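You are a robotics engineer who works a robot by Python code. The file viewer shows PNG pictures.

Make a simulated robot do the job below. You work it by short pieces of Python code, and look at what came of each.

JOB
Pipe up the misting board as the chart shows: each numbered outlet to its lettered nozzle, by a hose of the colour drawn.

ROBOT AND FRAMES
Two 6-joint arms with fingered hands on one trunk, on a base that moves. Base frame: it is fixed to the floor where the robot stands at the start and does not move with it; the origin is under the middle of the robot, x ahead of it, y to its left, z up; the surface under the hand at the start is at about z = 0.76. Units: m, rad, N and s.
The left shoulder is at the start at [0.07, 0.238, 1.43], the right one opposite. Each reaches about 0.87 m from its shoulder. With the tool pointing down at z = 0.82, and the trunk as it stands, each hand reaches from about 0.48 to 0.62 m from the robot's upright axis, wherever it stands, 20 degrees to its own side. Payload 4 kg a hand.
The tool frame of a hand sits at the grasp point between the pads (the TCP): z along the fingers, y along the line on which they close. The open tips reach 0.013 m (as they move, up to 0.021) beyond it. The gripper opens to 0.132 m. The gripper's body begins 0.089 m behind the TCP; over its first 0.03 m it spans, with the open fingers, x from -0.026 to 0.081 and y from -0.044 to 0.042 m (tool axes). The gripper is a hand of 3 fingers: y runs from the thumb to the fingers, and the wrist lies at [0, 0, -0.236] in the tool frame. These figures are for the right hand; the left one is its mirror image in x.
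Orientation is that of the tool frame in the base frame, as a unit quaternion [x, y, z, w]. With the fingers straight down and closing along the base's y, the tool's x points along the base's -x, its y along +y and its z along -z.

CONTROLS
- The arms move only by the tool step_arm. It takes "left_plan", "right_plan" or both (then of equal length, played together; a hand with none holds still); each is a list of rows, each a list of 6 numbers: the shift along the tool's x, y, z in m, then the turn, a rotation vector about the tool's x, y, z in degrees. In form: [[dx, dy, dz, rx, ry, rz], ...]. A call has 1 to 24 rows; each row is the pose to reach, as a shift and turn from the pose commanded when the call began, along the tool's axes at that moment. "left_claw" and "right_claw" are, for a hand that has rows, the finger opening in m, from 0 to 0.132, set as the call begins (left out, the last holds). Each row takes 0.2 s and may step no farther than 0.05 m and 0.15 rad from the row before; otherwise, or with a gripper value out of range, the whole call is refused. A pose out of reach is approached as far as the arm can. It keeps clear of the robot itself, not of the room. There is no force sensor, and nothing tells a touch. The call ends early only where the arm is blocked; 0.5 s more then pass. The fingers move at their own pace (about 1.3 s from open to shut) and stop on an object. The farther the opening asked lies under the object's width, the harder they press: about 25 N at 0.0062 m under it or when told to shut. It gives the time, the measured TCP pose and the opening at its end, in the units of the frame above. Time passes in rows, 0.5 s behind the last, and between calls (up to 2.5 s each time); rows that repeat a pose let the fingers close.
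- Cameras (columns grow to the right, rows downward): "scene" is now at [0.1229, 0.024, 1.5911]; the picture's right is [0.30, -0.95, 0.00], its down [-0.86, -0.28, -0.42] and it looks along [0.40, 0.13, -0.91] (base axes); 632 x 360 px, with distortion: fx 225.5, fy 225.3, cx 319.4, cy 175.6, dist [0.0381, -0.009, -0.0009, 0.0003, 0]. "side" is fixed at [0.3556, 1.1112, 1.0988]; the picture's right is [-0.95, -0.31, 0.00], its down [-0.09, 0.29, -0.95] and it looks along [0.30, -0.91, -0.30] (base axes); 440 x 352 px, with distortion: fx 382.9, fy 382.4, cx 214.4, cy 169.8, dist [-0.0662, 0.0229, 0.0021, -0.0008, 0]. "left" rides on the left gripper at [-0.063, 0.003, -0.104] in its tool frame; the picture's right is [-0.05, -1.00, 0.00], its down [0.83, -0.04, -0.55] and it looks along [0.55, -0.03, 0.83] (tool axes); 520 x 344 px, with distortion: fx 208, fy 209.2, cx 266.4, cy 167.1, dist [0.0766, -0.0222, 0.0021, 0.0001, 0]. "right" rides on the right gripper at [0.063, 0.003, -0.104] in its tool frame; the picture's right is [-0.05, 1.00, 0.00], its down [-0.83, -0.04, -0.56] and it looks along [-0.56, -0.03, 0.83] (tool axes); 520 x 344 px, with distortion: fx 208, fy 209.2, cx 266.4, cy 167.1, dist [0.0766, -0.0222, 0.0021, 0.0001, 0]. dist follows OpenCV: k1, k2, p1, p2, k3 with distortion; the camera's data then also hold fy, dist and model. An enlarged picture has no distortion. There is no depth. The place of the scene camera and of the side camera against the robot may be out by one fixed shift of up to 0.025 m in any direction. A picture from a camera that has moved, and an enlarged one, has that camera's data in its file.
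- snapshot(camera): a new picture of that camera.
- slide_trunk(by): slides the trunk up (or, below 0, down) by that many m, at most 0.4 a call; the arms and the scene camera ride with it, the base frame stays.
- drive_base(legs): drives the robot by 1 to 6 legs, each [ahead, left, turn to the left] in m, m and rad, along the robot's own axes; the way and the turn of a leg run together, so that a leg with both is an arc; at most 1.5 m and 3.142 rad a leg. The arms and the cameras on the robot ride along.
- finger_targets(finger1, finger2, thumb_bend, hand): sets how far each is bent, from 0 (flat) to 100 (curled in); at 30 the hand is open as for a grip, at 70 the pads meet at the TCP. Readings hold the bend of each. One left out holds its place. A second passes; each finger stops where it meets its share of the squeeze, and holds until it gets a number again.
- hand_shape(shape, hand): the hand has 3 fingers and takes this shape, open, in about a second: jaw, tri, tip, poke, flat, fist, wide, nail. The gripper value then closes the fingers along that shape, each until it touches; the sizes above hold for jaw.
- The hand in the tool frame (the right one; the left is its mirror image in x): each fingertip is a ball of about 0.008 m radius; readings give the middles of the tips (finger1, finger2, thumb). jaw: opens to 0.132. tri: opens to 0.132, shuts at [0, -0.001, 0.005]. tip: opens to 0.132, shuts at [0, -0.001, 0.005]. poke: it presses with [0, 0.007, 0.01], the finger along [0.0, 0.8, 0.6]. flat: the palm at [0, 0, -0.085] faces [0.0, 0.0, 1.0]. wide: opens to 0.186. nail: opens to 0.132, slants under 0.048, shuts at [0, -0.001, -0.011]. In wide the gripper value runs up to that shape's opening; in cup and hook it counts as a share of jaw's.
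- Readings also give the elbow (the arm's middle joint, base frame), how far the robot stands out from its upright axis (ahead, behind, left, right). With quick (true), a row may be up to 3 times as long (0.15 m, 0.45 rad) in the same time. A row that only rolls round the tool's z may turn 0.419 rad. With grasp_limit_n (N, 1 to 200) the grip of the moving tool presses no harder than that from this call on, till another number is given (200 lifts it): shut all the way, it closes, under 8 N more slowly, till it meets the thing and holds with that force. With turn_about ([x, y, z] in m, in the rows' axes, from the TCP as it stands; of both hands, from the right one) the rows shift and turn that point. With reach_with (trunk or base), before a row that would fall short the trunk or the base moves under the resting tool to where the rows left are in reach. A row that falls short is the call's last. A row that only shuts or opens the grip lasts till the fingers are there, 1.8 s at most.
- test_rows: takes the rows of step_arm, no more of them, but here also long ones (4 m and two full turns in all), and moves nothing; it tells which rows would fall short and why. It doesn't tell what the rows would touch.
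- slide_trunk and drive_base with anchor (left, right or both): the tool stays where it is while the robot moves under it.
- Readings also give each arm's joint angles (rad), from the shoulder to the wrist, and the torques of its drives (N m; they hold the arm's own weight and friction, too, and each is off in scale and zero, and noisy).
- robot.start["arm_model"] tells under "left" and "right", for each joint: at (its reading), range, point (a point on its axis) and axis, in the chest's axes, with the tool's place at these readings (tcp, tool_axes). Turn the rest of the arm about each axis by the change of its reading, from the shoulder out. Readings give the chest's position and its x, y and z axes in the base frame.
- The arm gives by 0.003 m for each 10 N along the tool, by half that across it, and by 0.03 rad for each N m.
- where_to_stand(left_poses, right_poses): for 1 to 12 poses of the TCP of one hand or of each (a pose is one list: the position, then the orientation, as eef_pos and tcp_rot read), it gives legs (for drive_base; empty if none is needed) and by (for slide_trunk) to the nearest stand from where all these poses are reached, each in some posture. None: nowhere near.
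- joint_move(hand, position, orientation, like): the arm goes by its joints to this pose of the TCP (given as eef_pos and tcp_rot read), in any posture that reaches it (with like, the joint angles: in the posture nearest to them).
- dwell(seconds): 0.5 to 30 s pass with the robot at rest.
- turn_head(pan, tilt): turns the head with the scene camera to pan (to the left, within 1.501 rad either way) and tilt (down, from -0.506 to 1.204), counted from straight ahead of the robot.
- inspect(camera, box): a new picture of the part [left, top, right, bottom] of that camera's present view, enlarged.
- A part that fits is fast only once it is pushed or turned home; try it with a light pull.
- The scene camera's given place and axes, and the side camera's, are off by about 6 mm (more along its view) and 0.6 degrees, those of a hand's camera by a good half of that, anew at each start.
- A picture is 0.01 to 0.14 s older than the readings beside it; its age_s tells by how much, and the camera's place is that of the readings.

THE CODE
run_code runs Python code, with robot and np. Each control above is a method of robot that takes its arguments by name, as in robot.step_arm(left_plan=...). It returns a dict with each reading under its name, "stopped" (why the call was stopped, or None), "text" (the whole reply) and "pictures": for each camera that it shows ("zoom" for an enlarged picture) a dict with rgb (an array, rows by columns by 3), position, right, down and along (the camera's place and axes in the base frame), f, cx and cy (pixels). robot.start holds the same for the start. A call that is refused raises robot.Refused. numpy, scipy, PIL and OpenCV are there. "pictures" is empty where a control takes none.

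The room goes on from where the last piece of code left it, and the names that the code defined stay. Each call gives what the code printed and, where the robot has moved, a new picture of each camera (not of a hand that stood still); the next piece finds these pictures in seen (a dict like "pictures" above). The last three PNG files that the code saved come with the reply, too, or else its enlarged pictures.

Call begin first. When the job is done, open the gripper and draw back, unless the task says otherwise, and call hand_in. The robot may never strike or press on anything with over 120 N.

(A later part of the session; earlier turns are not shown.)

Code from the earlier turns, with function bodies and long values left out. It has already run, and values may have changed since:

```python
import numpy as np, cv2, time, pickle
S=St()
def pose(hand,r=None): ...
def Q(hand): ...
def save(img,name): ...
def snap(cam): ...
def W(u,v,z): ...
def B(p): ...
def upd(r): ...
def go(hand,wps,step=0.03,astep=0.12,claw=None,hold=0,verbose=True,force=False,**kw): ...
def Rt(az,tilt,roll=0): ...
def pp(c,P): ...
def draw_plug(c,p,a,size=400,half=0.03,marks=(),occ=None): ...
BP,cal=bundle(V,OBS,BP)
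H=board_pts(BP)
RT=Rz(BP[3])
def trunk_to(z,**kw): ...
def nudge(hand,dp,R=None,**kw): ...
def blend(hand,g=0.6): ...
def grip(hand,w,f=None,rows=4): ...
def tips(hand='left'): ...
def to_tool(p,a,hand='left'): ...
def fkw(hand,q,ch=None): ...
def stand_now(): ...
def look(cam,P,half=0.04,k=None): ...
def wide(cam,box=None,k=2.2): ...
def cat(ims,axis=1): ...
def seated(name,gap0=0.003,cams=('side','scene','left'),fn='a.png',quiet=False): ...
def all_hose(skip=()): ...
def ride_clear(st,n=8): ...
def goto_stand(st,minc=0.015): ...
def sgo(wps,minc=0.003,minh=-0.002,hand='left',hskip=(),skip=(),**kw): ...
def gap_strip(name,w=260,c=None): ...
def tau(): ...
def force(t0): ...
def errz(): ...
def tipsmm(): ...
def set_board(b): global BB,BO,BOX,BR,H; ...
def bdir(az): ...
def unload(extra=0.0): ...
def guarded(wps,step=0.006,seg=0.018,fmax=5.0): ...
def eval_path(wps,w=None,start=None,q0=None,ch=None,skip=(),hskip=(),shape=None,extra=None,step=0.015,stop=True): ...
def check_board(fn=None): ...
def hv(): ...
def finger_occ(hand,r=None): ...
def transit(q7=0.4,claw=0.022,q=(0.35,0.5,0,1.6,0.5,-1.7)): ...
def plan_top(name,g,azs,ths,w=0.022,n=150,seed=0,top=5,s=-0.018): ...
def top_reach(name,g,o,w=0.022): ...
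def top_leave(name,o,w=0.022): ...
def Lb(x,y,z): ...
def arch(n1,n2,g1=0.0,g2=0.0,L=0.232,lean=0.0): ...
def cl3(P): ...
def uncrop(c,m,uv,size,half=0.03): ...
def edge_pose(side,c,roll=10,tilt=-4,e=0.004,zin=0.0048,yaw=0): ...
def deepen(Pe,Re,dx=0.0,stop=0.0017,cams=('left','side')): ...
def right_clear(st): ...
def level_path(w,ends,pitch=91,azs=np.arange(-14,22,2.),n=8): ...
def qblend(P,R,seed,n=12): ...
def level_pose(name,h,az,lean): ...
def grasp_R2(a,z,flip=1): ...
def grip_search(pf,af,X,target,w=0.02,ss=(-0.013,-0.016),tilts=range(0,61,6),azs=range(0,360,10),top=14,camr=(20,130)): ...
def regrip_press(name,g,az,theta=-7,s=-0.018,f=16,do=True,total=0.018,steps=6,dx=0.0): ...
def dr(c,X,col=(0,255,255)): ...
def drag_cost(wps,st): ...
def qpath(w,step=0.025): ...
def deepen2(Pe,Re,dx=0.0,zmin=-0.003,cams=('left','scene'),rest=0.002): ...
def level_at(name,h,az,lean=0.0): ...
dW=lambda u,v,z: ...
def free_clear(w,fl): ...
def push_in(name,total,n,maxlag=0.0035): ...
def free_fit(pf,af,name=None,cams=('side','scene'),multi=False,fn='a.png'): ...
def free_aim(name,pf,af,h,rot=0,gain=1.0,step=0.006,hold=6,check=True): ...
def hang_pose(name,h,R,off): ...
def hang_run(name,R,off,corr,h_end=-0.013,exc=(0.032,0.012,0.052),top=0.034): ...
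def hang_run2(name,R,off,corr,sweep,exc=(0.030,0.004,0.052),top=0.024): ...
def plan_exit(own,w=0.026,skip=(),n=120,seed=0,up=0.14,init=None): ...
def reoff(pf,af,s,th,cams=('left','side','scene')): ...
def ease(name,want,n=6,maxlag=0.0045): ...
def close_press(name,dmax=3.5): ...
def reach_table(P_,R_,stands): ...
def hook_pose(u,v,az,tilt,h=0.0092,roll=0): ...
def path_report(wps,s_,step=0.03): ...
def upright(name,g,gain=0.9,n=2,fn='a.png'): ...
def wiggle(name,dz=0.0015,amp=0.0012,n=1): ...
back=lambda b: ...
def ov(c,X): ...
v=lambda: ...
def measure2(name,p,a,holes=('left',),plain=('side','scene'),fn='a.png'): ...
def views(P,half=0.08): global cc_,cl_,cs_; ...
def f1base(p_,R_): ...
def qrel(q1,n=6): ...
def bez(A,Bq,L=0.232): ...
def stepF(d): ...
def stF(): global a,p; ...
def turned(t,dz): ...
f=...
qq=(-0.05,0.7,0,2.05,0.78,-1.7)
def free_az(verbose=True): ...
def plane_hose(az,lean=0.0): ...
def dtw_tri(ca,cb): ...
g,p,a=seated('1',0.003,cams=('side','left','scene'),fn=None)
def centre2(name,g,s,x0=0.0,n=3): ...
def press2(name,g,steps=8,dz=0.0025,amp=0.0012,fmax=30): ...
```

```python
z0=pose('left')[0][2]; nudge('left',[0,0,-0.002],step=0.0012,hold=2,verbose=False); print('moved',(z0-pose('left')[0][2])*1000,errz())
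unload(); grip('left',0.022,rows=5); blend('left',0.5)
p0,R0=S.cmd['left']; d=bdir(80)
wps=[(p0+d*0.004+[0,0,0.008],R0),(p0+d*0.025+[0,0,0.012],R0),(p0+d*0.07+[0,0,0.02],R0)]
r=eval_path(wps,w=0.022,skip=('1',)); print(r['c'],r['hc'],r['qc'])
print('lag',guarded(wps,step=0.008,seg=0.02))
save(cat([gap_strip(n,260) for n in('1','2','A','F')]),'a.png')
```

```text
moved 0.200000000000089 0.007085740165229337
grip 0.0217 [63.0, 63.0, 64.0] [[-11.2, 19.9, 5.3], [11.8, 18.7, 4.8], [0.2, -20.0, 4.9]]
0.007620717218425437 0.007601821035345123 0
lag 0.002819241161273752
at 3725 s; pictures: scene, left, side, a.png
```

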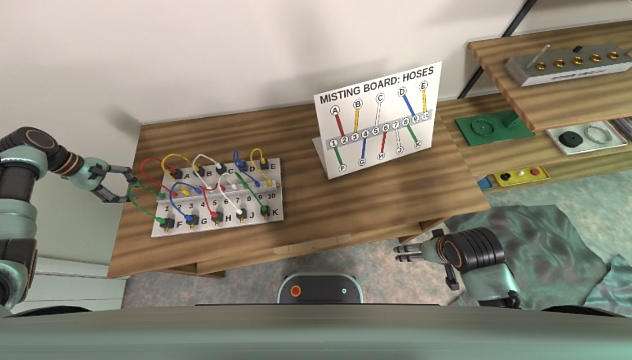

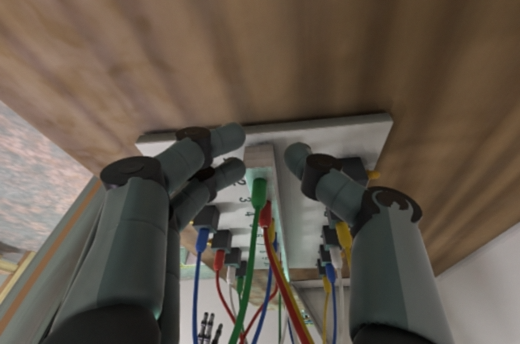

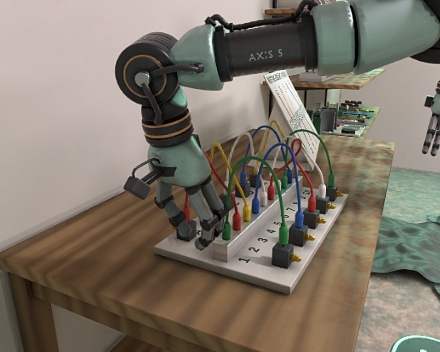

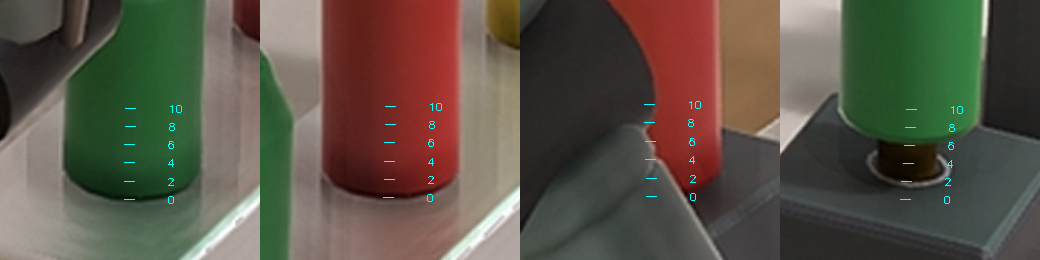

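```python
X=HOSES['cur']; w_=np.linspace(0,1,len(X))[:,None]; HOSES['cur']=X-w_*[0,0,0.006]
out=plan_top('F',0.006,[170,185,200,215],[-10,-12],s=-0.018,top=6)
o=out[0]; hp=all_hose(); wps=o[7]+[(o[5],o[6]),(o[5]-[0,0,0.02],o[6])]
res=[path_report(wps,(u,v,hd,z),step=0.1) for u in(-0.53,-0.58,-0.62) for v in(-0.2,-0.14,-0.08) for hd in(-10,) for z in(1.34,1.38)]
res.sort(key=lambda t:t[0])
for r in res[:6]: print(r)
```

```text
0 az 185 th -12 hoses 6.8 (end 2.7) clear 12.1 via [0.    0.    0.045] [0.    0.    0.135] loop 0
1 az 200 th -12 hoses 6.6 (end 2.5) clear 13.2 via [0.    0.    0.045] [0.    0.    0.135] loop 0
2 az 170 th -10 hoses 5.2 (end 2.0) clear 12.0 via [0.    0.    0.045] [0.    0.    0.135] loop 0
3 az 170 th -12 hoses 5.2 (end 3.7) clear 11.5 via [0.    0.    0.045] [0.    0.    0.135] loop 0
4 az 215 th -12 hoses 5.0 (end 3.0) clear 13.3 via [0.    0.    0.045] [0.    0.    0.135] loop 0
5 az 215 th -10 hoses 4.5 (end 0.1) clear 13.6 via [0.    0.    0.045] [0.    0.    0.135] loop 0
(0.0, (-0.53, -0.14, -10, 1.38), array([-0.41,  0.54,  0.  ,  1.8 ,  0.44, -1.36, -1.22]), array([-0.32,  1.13,  0.  ,  2.21,  0.83, -1.25, -0.76]), np.float64(0.168), np.float64(0.084))
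(0.0, (-0.53, -0.08, -10, 1.38), array([-0.28,  0.32,  0.  ,  1.84,  0.24, -1.74, -1.26]), array([-0.22,  0.61,  0.  ,  2.25,  0.51, -1.35, -0.99]), np.float64(0.168), np.float64(0.084))
(0.0, (-0.58, -0.14, -10, 1.34), array([-0.17,  0.56,  0.  ,  1.78,  0.48, -1.59, -1.24]), array([-0.13,  0.97,  0.  ,  2.12,  0.86, -1.38, -0.91]), np.float64(0.168), np.float64(0.084))
(0.0, (-0.58, -0.14, -10, 1.38), array([-0.17,  0.48,  0.  ,  1.66,  0.43, -1.57, -1.31]), array([-0.15,  0.85,  0.  ,  2.05,  0.74, -1.29, -1.01]), np.float64(0.168), np.float64(0.084))
(0.0, (-0.58, -0.08, -10, 1.38), array([-0.12,  0.3 ,  0.  ,  1.7 ,  0.24, -1.79, -1.31]), array([-0.05,  0.5 ,  0.  ,  2.09,  0.46, -1.37, -1.12]), np.float64(0.168), np.float64(0.084))
(0.0, (-0.62, -0.2, -10, 1.34), array([-0.08,  0.67,  0.  ,  1.57,  0.62, -1.48, -1.35]), array([-0.06,  1.08,  0.  ,  1.9 ,  0.98, -1.31, -1.06]), np.float64(0.168), np.float64(0.084))
at 3725 s; pictures: none, as the robot has not moved
```

```python
p0,R0=S.cmd['left']
sgo([(p0+dW(-0.005,0.015,0.05),Rt(70,-10)),(W(-0.03,0.27,0.96),Rt(55,0))],step=0.02,astep=0.1,hold=0)
trunk_to(1.40)
qq=(-0.03,0.7,0,2.03,0.72,-1.65)
print(B(pose('left')[0]),np.round(Q('left'),2),ride_clear((-0.59,-0.15,-10,1.40)))
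goto_stand((-0.59,-0.15,-10,1.40))
f=fkw('left',np.array(qq+(0,)),None); print(B(f[0]))
transit(q7=1.0,q=qq); transit(q7=-1.0,q=qq)
print(stand_now(),B(pose('left')[0]),np.round(Q('left'),2))
```

```text
Traceback (most recent call last):
  File "code726", line 2, in <module>
    sgo([(p0+dW(-0.005,0.015,0.05),Rt(70,-10)),(W(-0.03,0.27,0.96),Rt(55,0))],step=0.02,astep=0.1,hold=0)
    ~~~^^^^^^^^^^^^^^^^^^^^^^^^^^^^^^^^^^^^^^^^^^^^^^^^^^^^^^^^^^^^^^^^^^^^^^^^^^^^^^^^^^^^^^^^^^^^^^^^^^
MoveErr: left unreachable err 0.0013 margin 0.272 jump 0.32 q [-0.4202  1.5709  0.      1.5939  1.5612 -1.1559  2.7304]
at 3725 s; pictures: none, as the robot has not moved
```

```python
print(np.round(Q('left'),2),ride_clear(stand_now()[:3]+(1.40,)))
sgo([(p0+dW(-0.002,0.01,0.02),Rt(70,-12))],step=0.02,astep=0.1,hold=0)
trunk_to(1.40)
print(B(pose('left')[0]),np.round(Q('left'),2))
for q_ in [(0.1,0.85,0,1.5,0.95,-1.55,1.5),(0.0,0.85,0,1.75,0.9,-1.55,1.5),(0.1,0.9,0,1.6,0.9,-1.5,1.5)]:
    f=fkw('left',np.array(q_),None); print(q_,B(f[0]),np.round(f[1][:,2]@RT,2))
```

```text
[ 0.32  0.84  0.    0.89  1.02 -1.56  2.59] [np.float64(0.08290791360280396), np.float64(0.0485609340728455)]
left B [0.0097 0.2699 0.863 ] err mm [ 0.1 -1.4 -0.7] deg [0.37 0.07 0.25] w 0.0216 q [ 0.28  0.88  0.    1.    1.   -1.59  2.53]
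chest z 1.3994
[0.0104 0.27   0.9291] [ 0.28  0.87  0.    1.    1.   -1.59  2.53]
(0.1, 0.85, 0, 1.5, 0.95, -1.55, 1.5) [0.023  0.1717 0.9551] [ 0.06 -0.11 -0.99]
(0.0, 0.85, 0, 1.75, 0.9, -1.55, 1.5) [0.0071 0.1237 0.9723] [ 0.12 -0.08 -0.99]
(0.1, 0.9, 0, 1.6, 0.9, -1.5, 1.5) [0.0504 0.1775 0.9914] [ 0.18 -0.03 -0.98]
at 3728 s; pictures: scene, right, left, side
```

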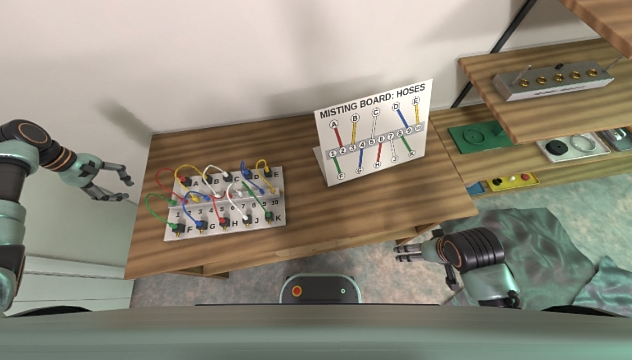

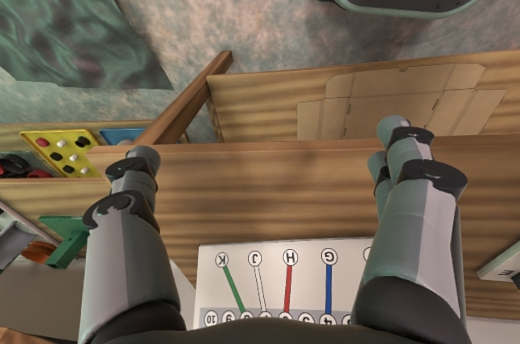

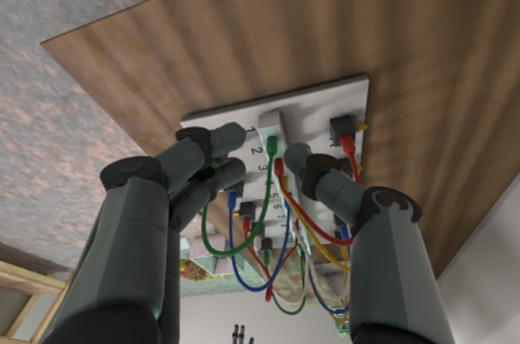

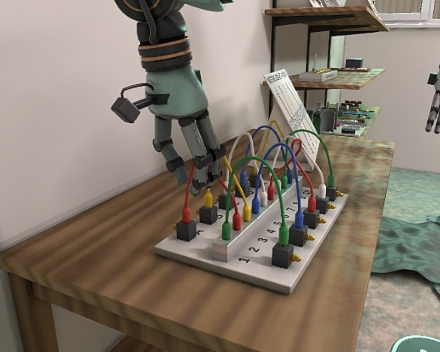

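```python
print(ride_clear((-0.59,-0.15,-10,1.40)))
goto_stand((-0.59,-0.15,-10,1.40))
qq=(0.0,0.95,0,1.9,0.85,-1.5)
f=fkw('left',np.array(qq+(0,)),None); print(B(f[0]),f[1][:,2]@RT)
transit(q7=1.2,q=qq); transit(q7=-1.0,q=qq)
print(stand_now(),B(pose('left')[0]),np.round(Q('left'),2))
```

```text
[np.float64(0.10621260153718849), np.float64(0.06033864896707242)]
base B [-0.5903 -0.1542] hd -9.82
[-0.0461  0.2128  1.0308] [ 0.2864  0.0013 -0.9581]
transit [-0.0461  0.2129  1.0308]
jroute try 0 clear 153.1 hoses 63.7 qc 0.00 [ 0.    0.95  0.    1.9   0.85 -1.5   1.2 ]
left B [-0.0456  0.2108  1.0313] err mm [ 0.5 -2.   0.5] deg [-0.15  0.13 -0.27] w 0.0216 q [-0.01  0.97  0.    1.91  0.87 -1.5   1.21]
transit [-0.0452  0.2118  1.0303]
jroute try 0 clear 181.7 hoses 67.7 qc 0.00 [-0.    0.95  0.    1.9   0.85 -1.5  -1.  ]
left B [-0.0427  0.2103  1.0305] err mm [ 2.5 -1.5  0.2] deg [ 0.04  0.01 -0.12] w 0.0216 q [ 0.    0.95  0.    1.91  0.85 -1.51 -1.  ]
(np.float64(-0.5901866598828899), np.float64(-0.15413710009816992), np.float64(-9.82488155967852), np.float64(1.3996)) [-0.0427  0.2103  1.0305] [ 0.    0.95  0.    1.91  0.85 -1.51 -1.  ]
at 3737 s; pictures: scene, right, left, side
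```

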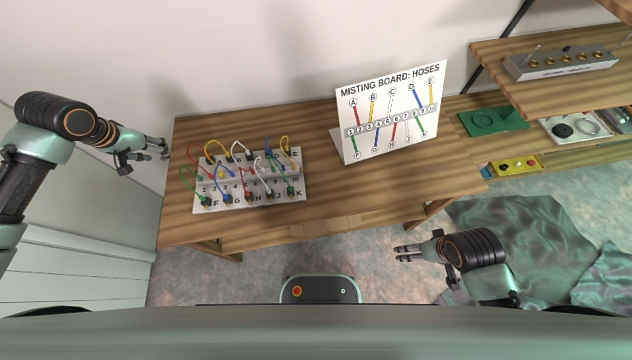

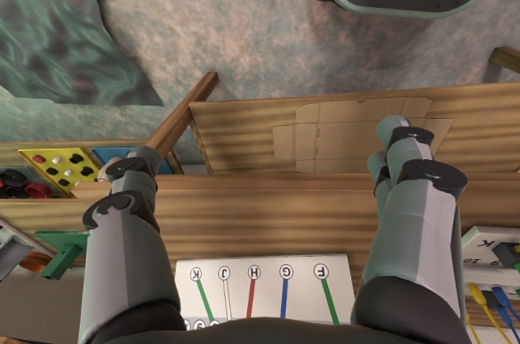

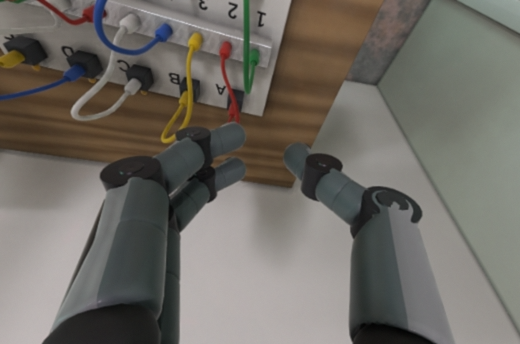

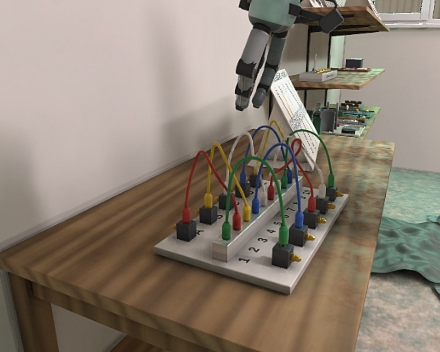

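```python
check_board()
out=plan_top('F',0.006,[185],[-11],s=-0.018,top=1); o=list(out[0])
o[7]=[(o[7][0][0]+bdir(185)*0.02,o[6]),(o[7][1][0]+bdir(185)*0.008,o[6]),o[7][2]]
print(path_report(o[7]+[(o[5],o[6]),(o[5]-[0,0,0.02],o[6])],tuple(np.round(stand_now(),3))))
g=top_reach('F',0.006,o)
```

```text
board shift [-14.8  19.1] turn -3.01 [(1, [-0.0, 0.0])]
BOARD MOVED
0 az 185 th -11 hoses 5.6 (end 1.5) clear 12.3 via [0.    0.    0.045] [0.    0.    0.135] loop 0
(0.0, (np.float64(-0.59), np.float64(-0.154), np.float64(-9.825), np.float64(1.4)), array([-0.2 ,  0.47,  0.  ,  1.53,  0.44, -1.5 , -1.38]), array([-0.09,  0.87,  0.  ,  2.02,  0.75, -1.25, -1.03]), np.float64(0.168), np.float64(0.082))
route try 0 clear 122.5 hoses 38.7 qc 0.00 [-0.18  0.83  0.    2.01  0.73 -1.53 -1.04]
left B [-0.1147  0.1749  0.9715] err mm [ 0.9 -1.9  2. ] deg [-0.22  0.06  0.05] w 0.0216 q [-0.18  0.84  0.    2.02  0.74 -1.53 -1.03]
lag 0.002814586622354783
  off [ 1.  -1.   1.9] [(34, 49)]
  off [-0.8 -0.1 -0.5] [(45, 49)]
F gap mm 6.36 axis [-0.016 -0.006 -1.   ] xy [0.2 0.6] [(15, 26), (34, 49), (15, 23)]
at 3746 s; pictures: scene, left, side, a.png
```

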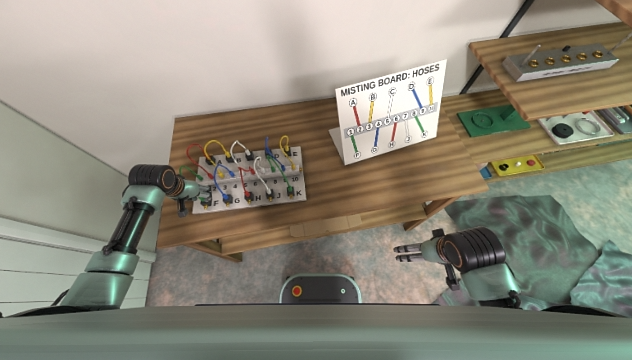

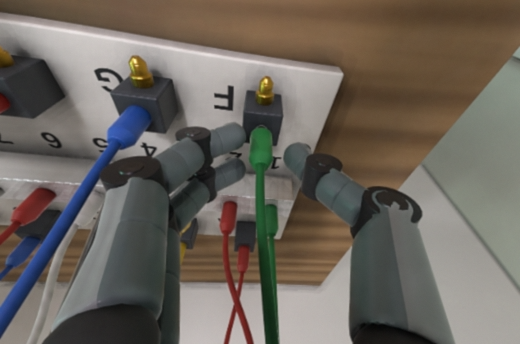

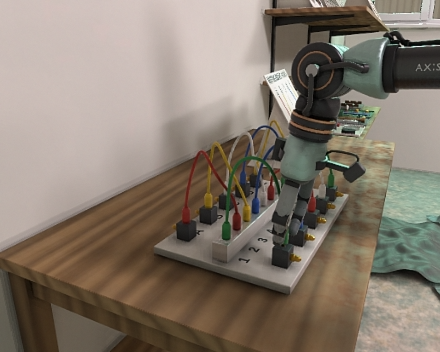

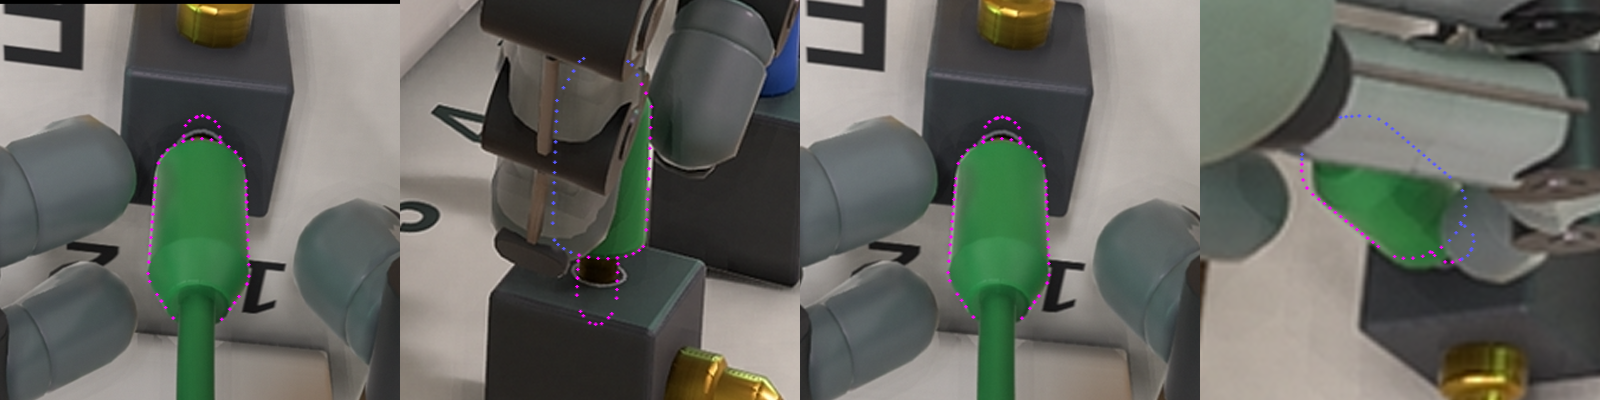

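```python
close_press('F'); print(tipsmm())
```

```text
grip 0.0034 [68.0, 71.0, 71.0] [[-12.0, 11.7, 4.8], [12.0, 7.0, 3.8], [0.6, -7.8, 3.9]]
[[-12.0, 11.7, 4.8], [12.0, 7.0, 3.8], [0.6, -7.8, 3.9]]
at 3748 s; pictures: scene, left, side, a.png
```

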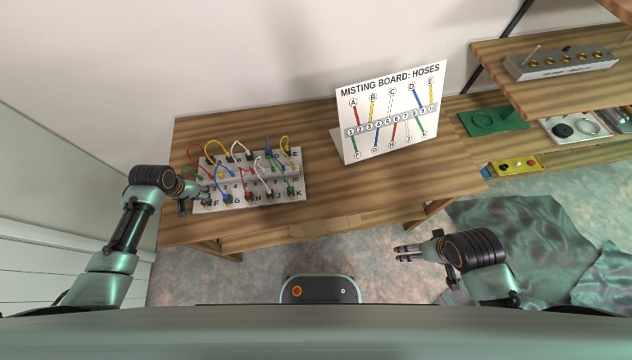

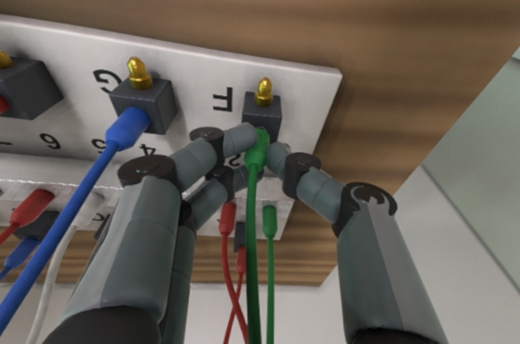

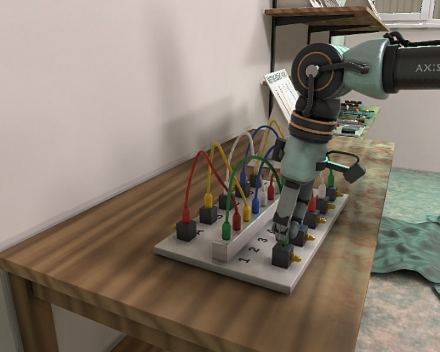

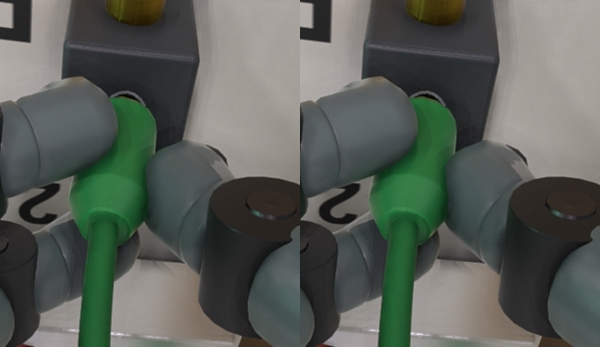

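```python
grip('left',0.018,rows=5)
Rm=pose('left')[1]; nudge('left',Rm[:,0]*-0.0011+Rm[:,1]*0.0006+[0,0,-0.0005],step=0.002,hold=3,verbose=False)
close_press('F'); print(tipsmm())
```

```text
grip 0.0174 [64.0, 65.0, 65.0] [[-11.6, 17.1, 5.4], [12.5, 16.9, 6.3], [-0.3, -17.8, 3.7]]
grip 0.0012 [69.0, 70.0, 70.0] [[-12.7, 9.8, 5.2], [11.8, 7.8, 6.3], [-0.5, -9.6, 4.1]]
  down 0.5 mm  F [-0.   0.7 -4.4] [[-11.5, 8.7, 4.3], [12.5, 7.0, 4.5], [-0.5, -9.6, 4.1]]
  down 1.0 mm  F [ 0.3 -0.5 -8.7] [[-11.5, 8.7, 4.3], [12.5, 7.0, 4.5], [-1.1, -9.2, 3.4]]
  down 1.9 mm  F [  1.3  -0.8 -12.9] [[-11.5, 8.7, 4.3], [12.5, 7.0, 4.5], [-0.3, -9.7, 4.3]]
  down 7.0 mm  F [  2.6  -1.  -12. ] [[-11.5, 8.7, 4.3], [12.5, 7.0, 4.5], [-0.3, -9.7, 4.3]]
  down 6.5 mm  F [  3.8  -1.1 -14. ] [[-11.5, 8.7, 4.3], [12.5, 7.0, 4.5], [-0.3, -9.7, 4.3]]
  down 8.8 mm  F [  1.9  -1.6 -17.8] [[-12.3, 10.0, 3.4], [12.5, 7.0, 4.5], [0.2, -8.8, 3.2]]
lag 8.9 tips above top [11.2 15.  13.9]
[[-12.3, 10.0, 3.4], [12.5, 7.0, 4.5], [0.2, -8.8, 3.2]]
at 3760 s; pictures: scene, left, side, b.png, a.png
```

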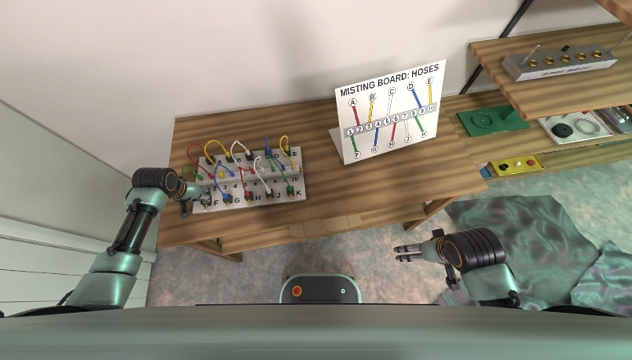

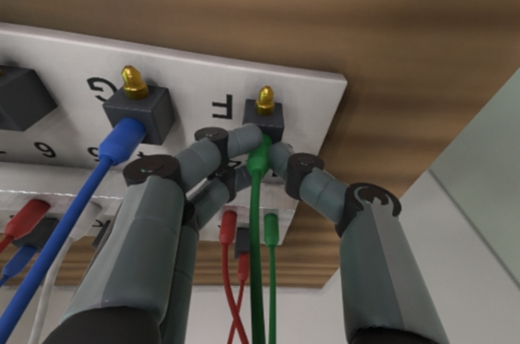

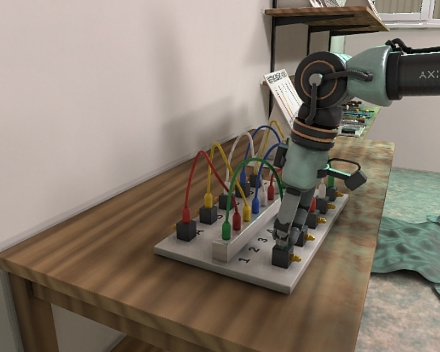

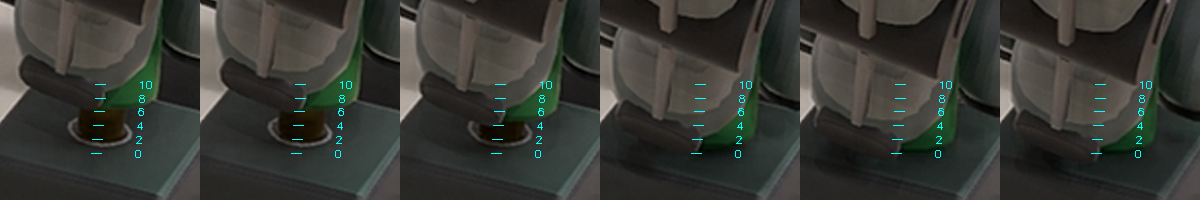

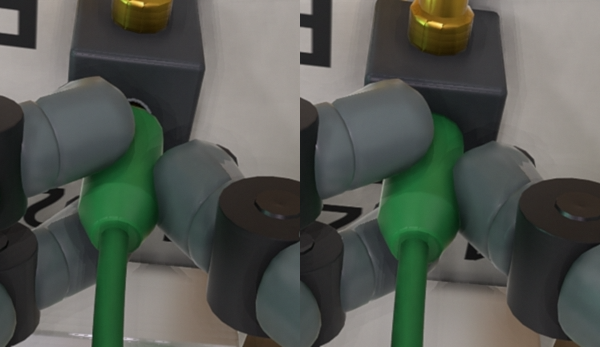

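```python
unload(); t0=tau(); z0=pose('left')[0][2]; print('lag',errz()); ims=[gap_strip('F',260)]
for k in range(3):
    nudge('left',[0,0,0.001],step=0.001,hold=3,verbose=False); F=force(t0)
    print('up %.1f'%((pose('left')[0][2]-z0)*1000),'F',np.round(F,1),'lag',round(errz()*1000,1)); ims.append(gap_strip('F',260))
    if F[2]>4: break
save(cat(ims),'a.png')
```

```text
lag 0.0027999999999999137
up -0.6 F [1.4 2.6 1.7] lag 1.2
up -0.4 F [1.4 0.4 2.2] lag 0.4
up -0.2 F [1.4 0.  4.2] lag -0.4
at 3764 s; pictures: scene, side, a.png
```

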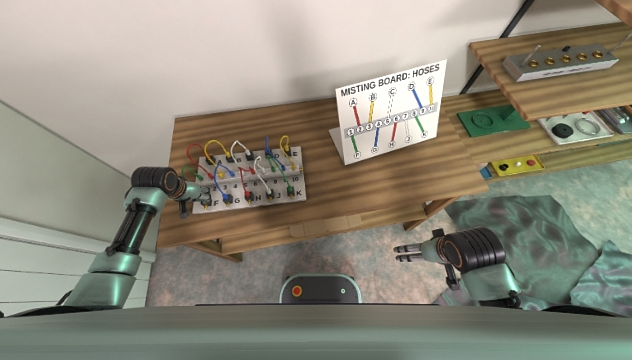

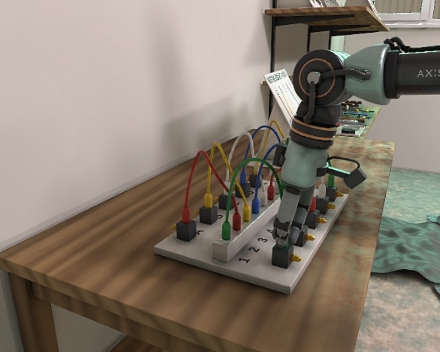

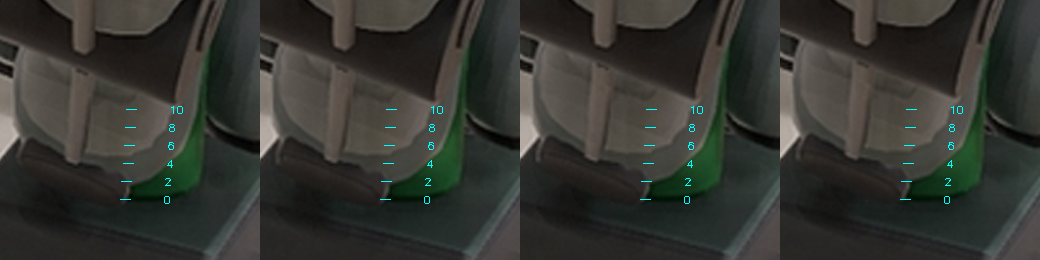

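```python
nudge('left',[0,0,0.0014],step=0.001,hold=3,verbose=False); F=force(t0)
print('up %.1f'%((pose('left')[0][2]-z0)*1000),'F',np.round(F,1),'lag',round(errz()*1000,1)); ims=[gap_strip('F',260)]
nudge('left',[0,0,-0.006],step=0.0012,hold=2,verbose=False); print('lag',round(errz()*1000,1)); ims.append(gap_strip('F',260))
top_leave('F',o); HOSES['1']=HOSES.pop('cur')
ims+=[gap_strip('F',260),gap_strip('1',260)]
save(cat(ims),'a.png')
```

```text
up 0.0 F [1.7 0.5 6.3] lag -1.6
lag 2.5
grip 0.0222 [63.0, 63.0, 64.0] [[-11.9, 19.7, 4.9], [12.1, 19.2, 5.0], [0.4, -20.6, 3.8]]
lag 0.002469926243461574
at 3776 s; pictures: scene, left, side, a.png
```

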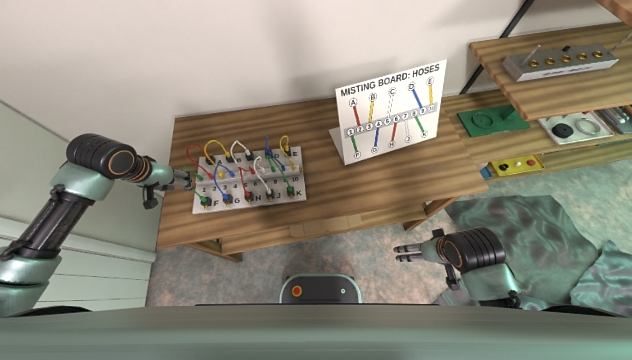

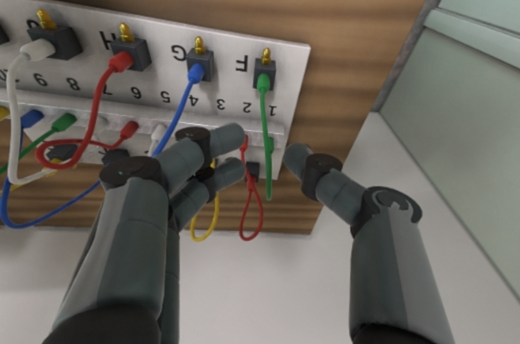

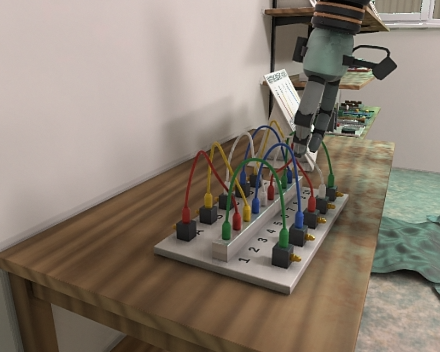

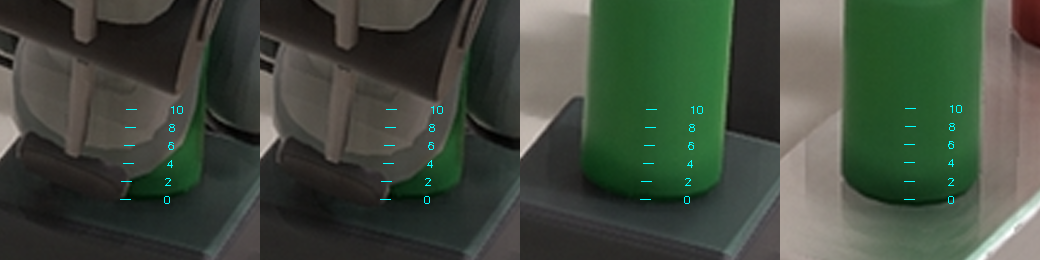

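```python
def lab(im,t):
    im=np.ascontiguousarray(im.copy()); cv2.putText(im,t,(5,25),cv2.FONT_HERSHEY_SIMPLEX,0.8,(255,0,255),2); return im
rows_=[['1','2','3','4','5'],['6','7','8','9','10'],list('ABCDE'),list('FGHJK')]
save(cat([cat([lab(gap_strip(n,250),n) for n in r]) for r in rows_],0),'a.png')
```

```text
at 3776 s; pictures: a.png
```

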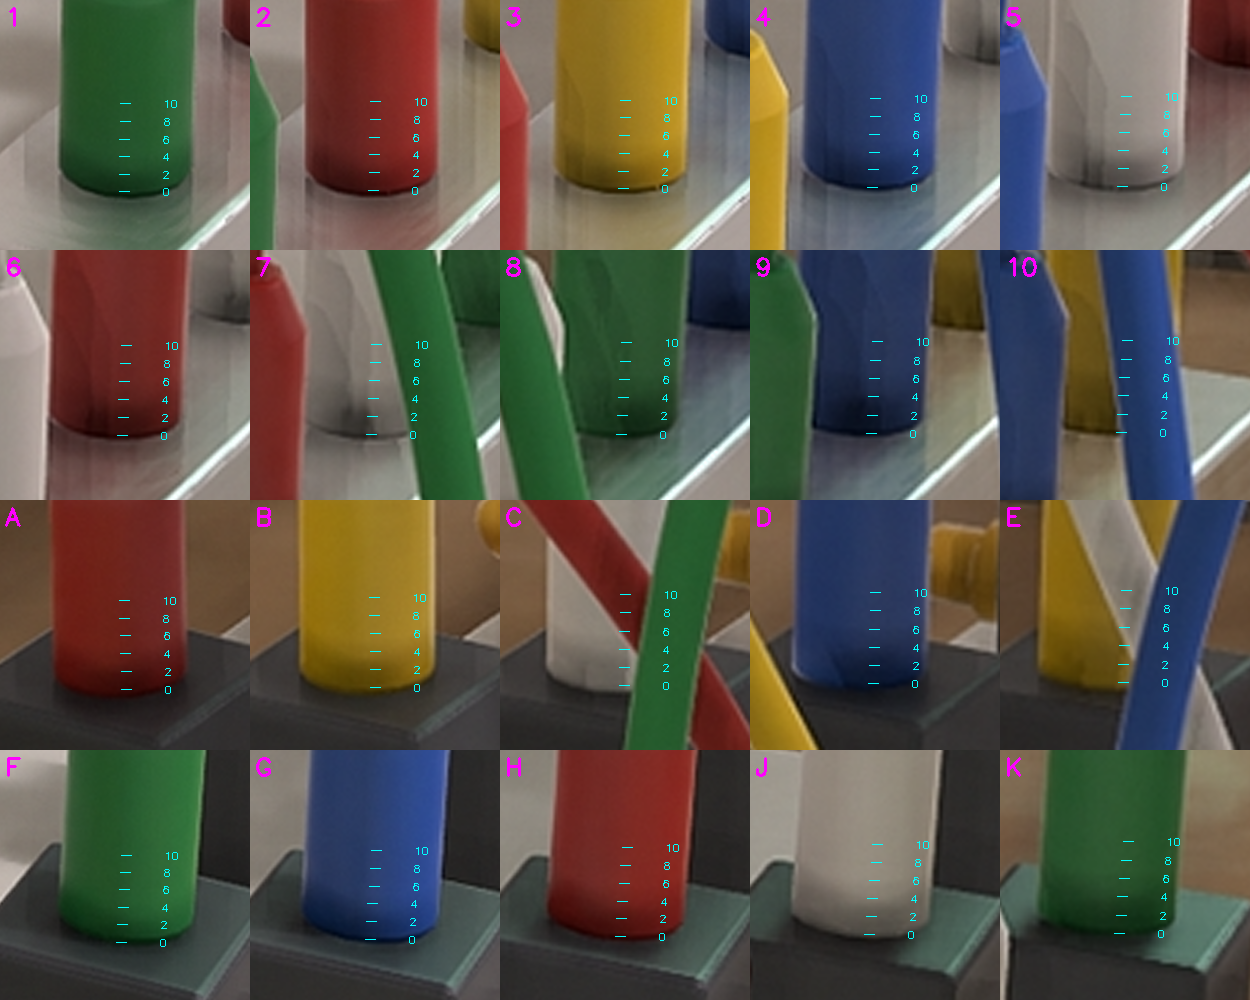

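```python
print(ride_clear((-0.76,-0.154,-10,1.40)))
goto_stand((-0.76,-0.154,-10,1.40))
grip('left',0.132,rows=7)
print(B(pose('left')[0]),clearance(*pose('left'),sp=hand_spheres(0.132)),hose_clear(*pose('left'),all_hose(),sp=hand_spheres(0.132)))
cb=look('scene',W(-0.014,0.02,0.83),0.15); cch=look('scene',W(0.07,-0.56,0.88),0.17)
save(cat([cb['rgb'],cch['rgb']]),'a.png')
cs_=wide('side',[140,105,360,300],k=2.0); save(cs_['rgb'],'b.png')
```

```text
[np.float64(0.12287120786832972), np.float64(0.039346557095480864)]
base B [-0.7592 -0.1473] hd -9.77
grip 0.1314 [30.0, 30.0, 30.0] [[-12.9, 73.9, 4.9], [12.0, 74.1, 4.4], [0.0, -75.4, 3.6]]
[-0.2877  0.179   0.9681] (np.float64(0.1993320321504394), 30) 0.1833077518799614
at 3780 s; pictures: scene, right, left, side, a.png, b.png
```

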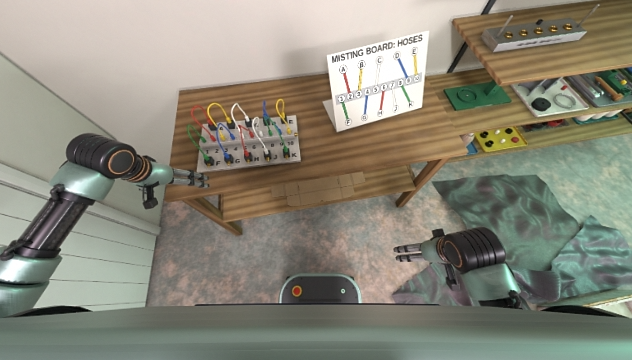

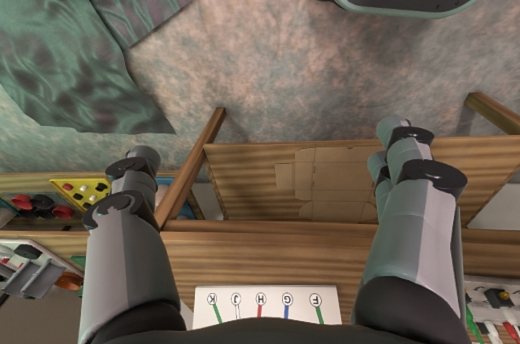

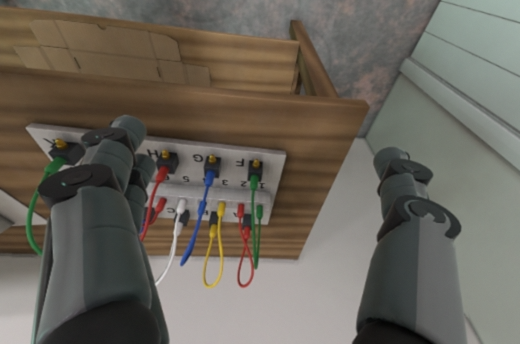

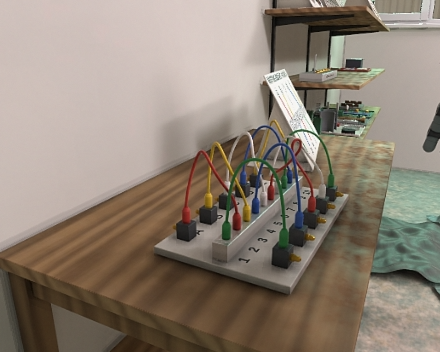

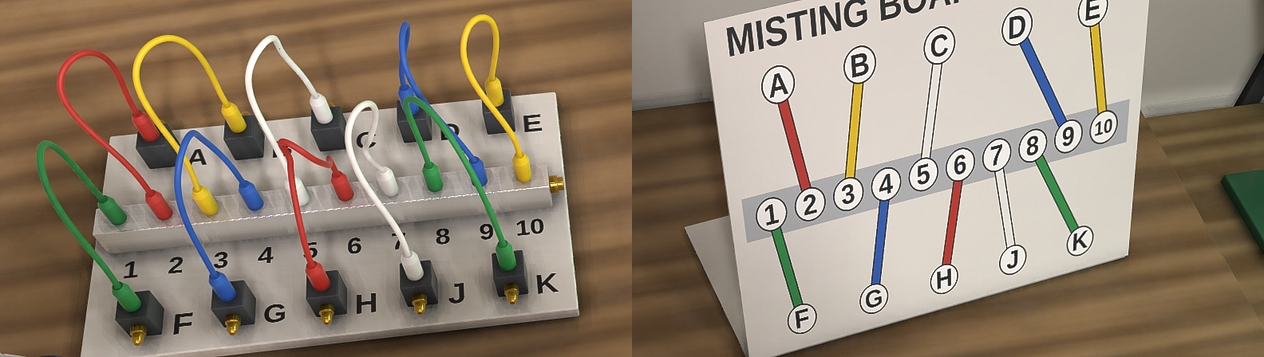

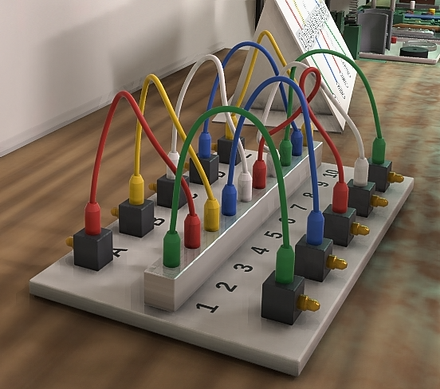

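```python
upd(robot.dwell(seconds=5))
s0=robot.start['pictures']['side']['rgb']; c=snap('side'); s1=c['rgb']
k=2.2; a0=cv2.resize(s0[50:310,130:400],None,fx=k,fy=k,interpolation=cv2.INTER_CUBIC); a1=cv2.resize(s1[50:310,130:400],None,fx=k,fy=k,interpolation=cv2.INTER_CUBIC)
df=np.clip(np.abs(a0.astype(int)-a1.astype(int))*2,0,255).astype(np.uint8)
save(cat([a0,a1,df]),'a.png')
cw=wide('side',[140,180,360,305],k=4); im=cw['rgb'].copy()
E=np.array([Lb(u,0.207,0.7755) for u in np.linspace(-0.119,0.119,25)]+[Lb(-0.119,v,0.7755) for v in np.linspace(-0.207,0.207,30)])
for q in pp(cw,E): cv2.circle(im,(int(q[0]),int(q[1])),1,(255,0,255),-1)
save(im,'b.png'); print(np.round(BB,4), np.round(BP,4), S.r['left_width'], S.r['right_width'])
```

```text
[  0.4884   0.4126   0.8061 -11.1751   0.038    0.076    0.088    0.    ] [ 0.5003  0.3915  0.8061 -8.166   0.038   0.076   0.088   0.    ] 0.1314 0.1325
at 3785 s; pictures: scene, side, a.png, b.png
```

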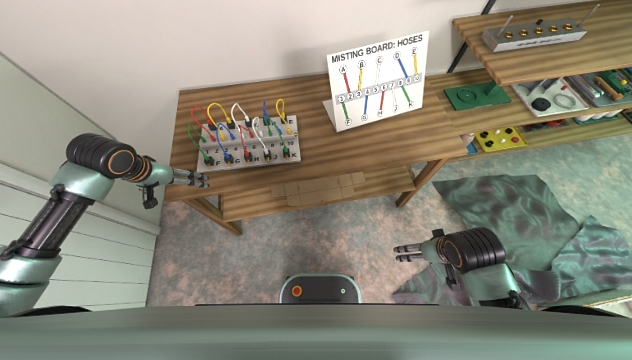

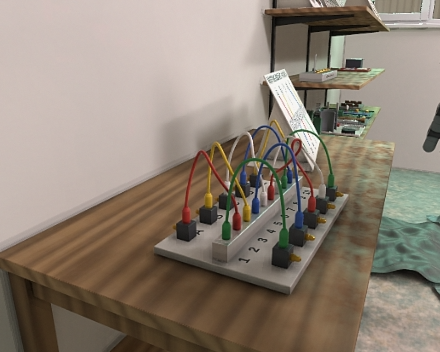

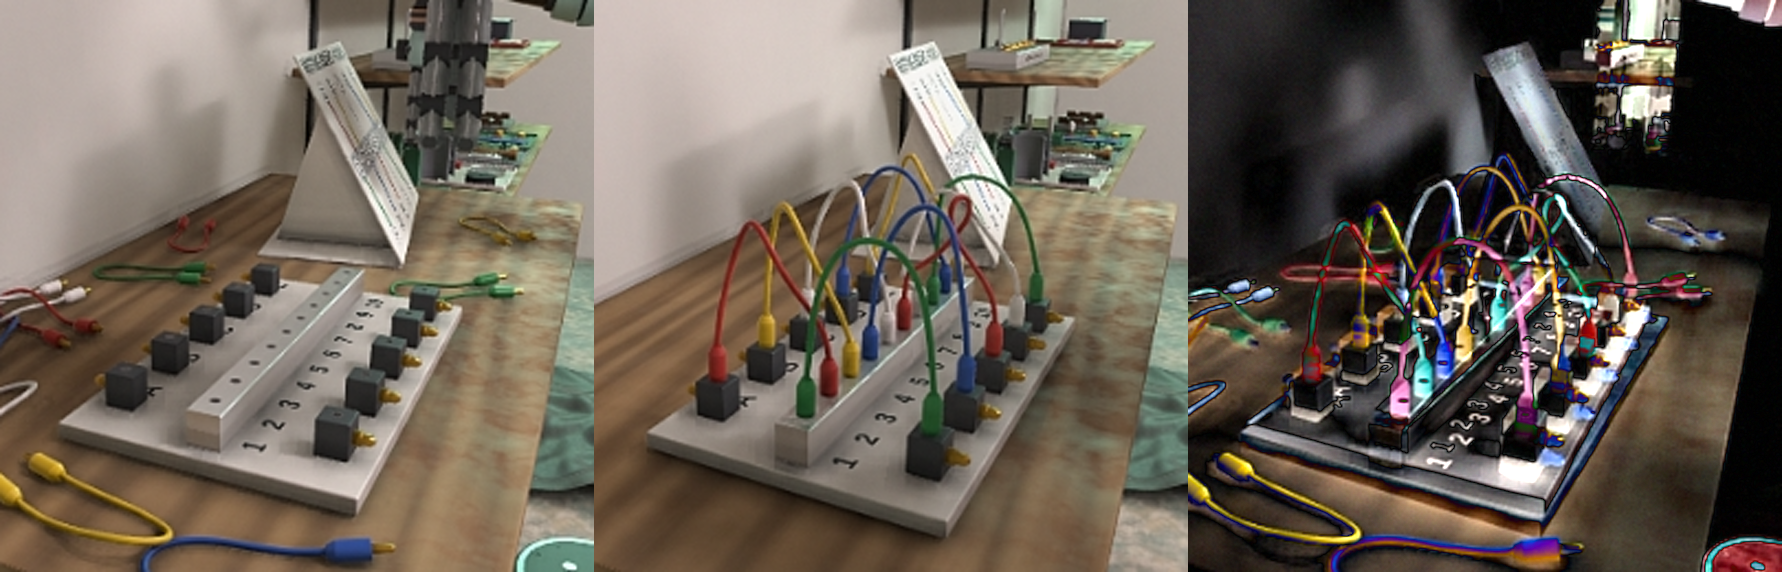

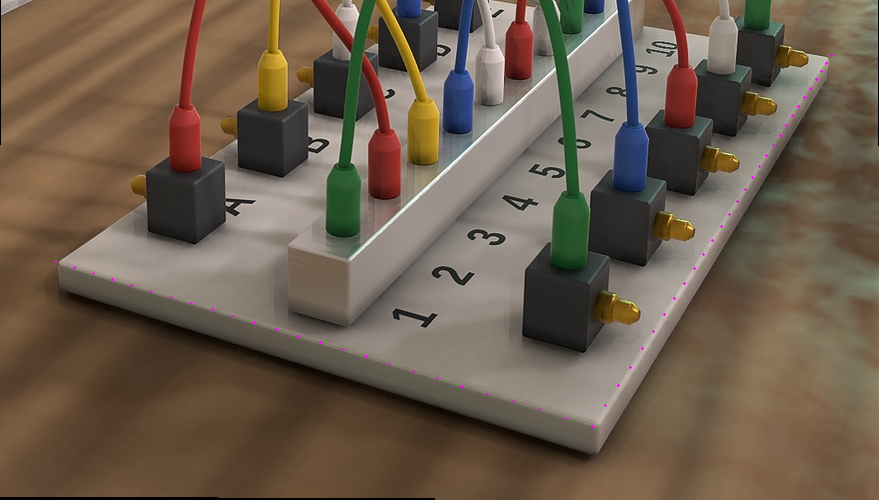

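Request:
hand_in()

```text
Handed in.
```

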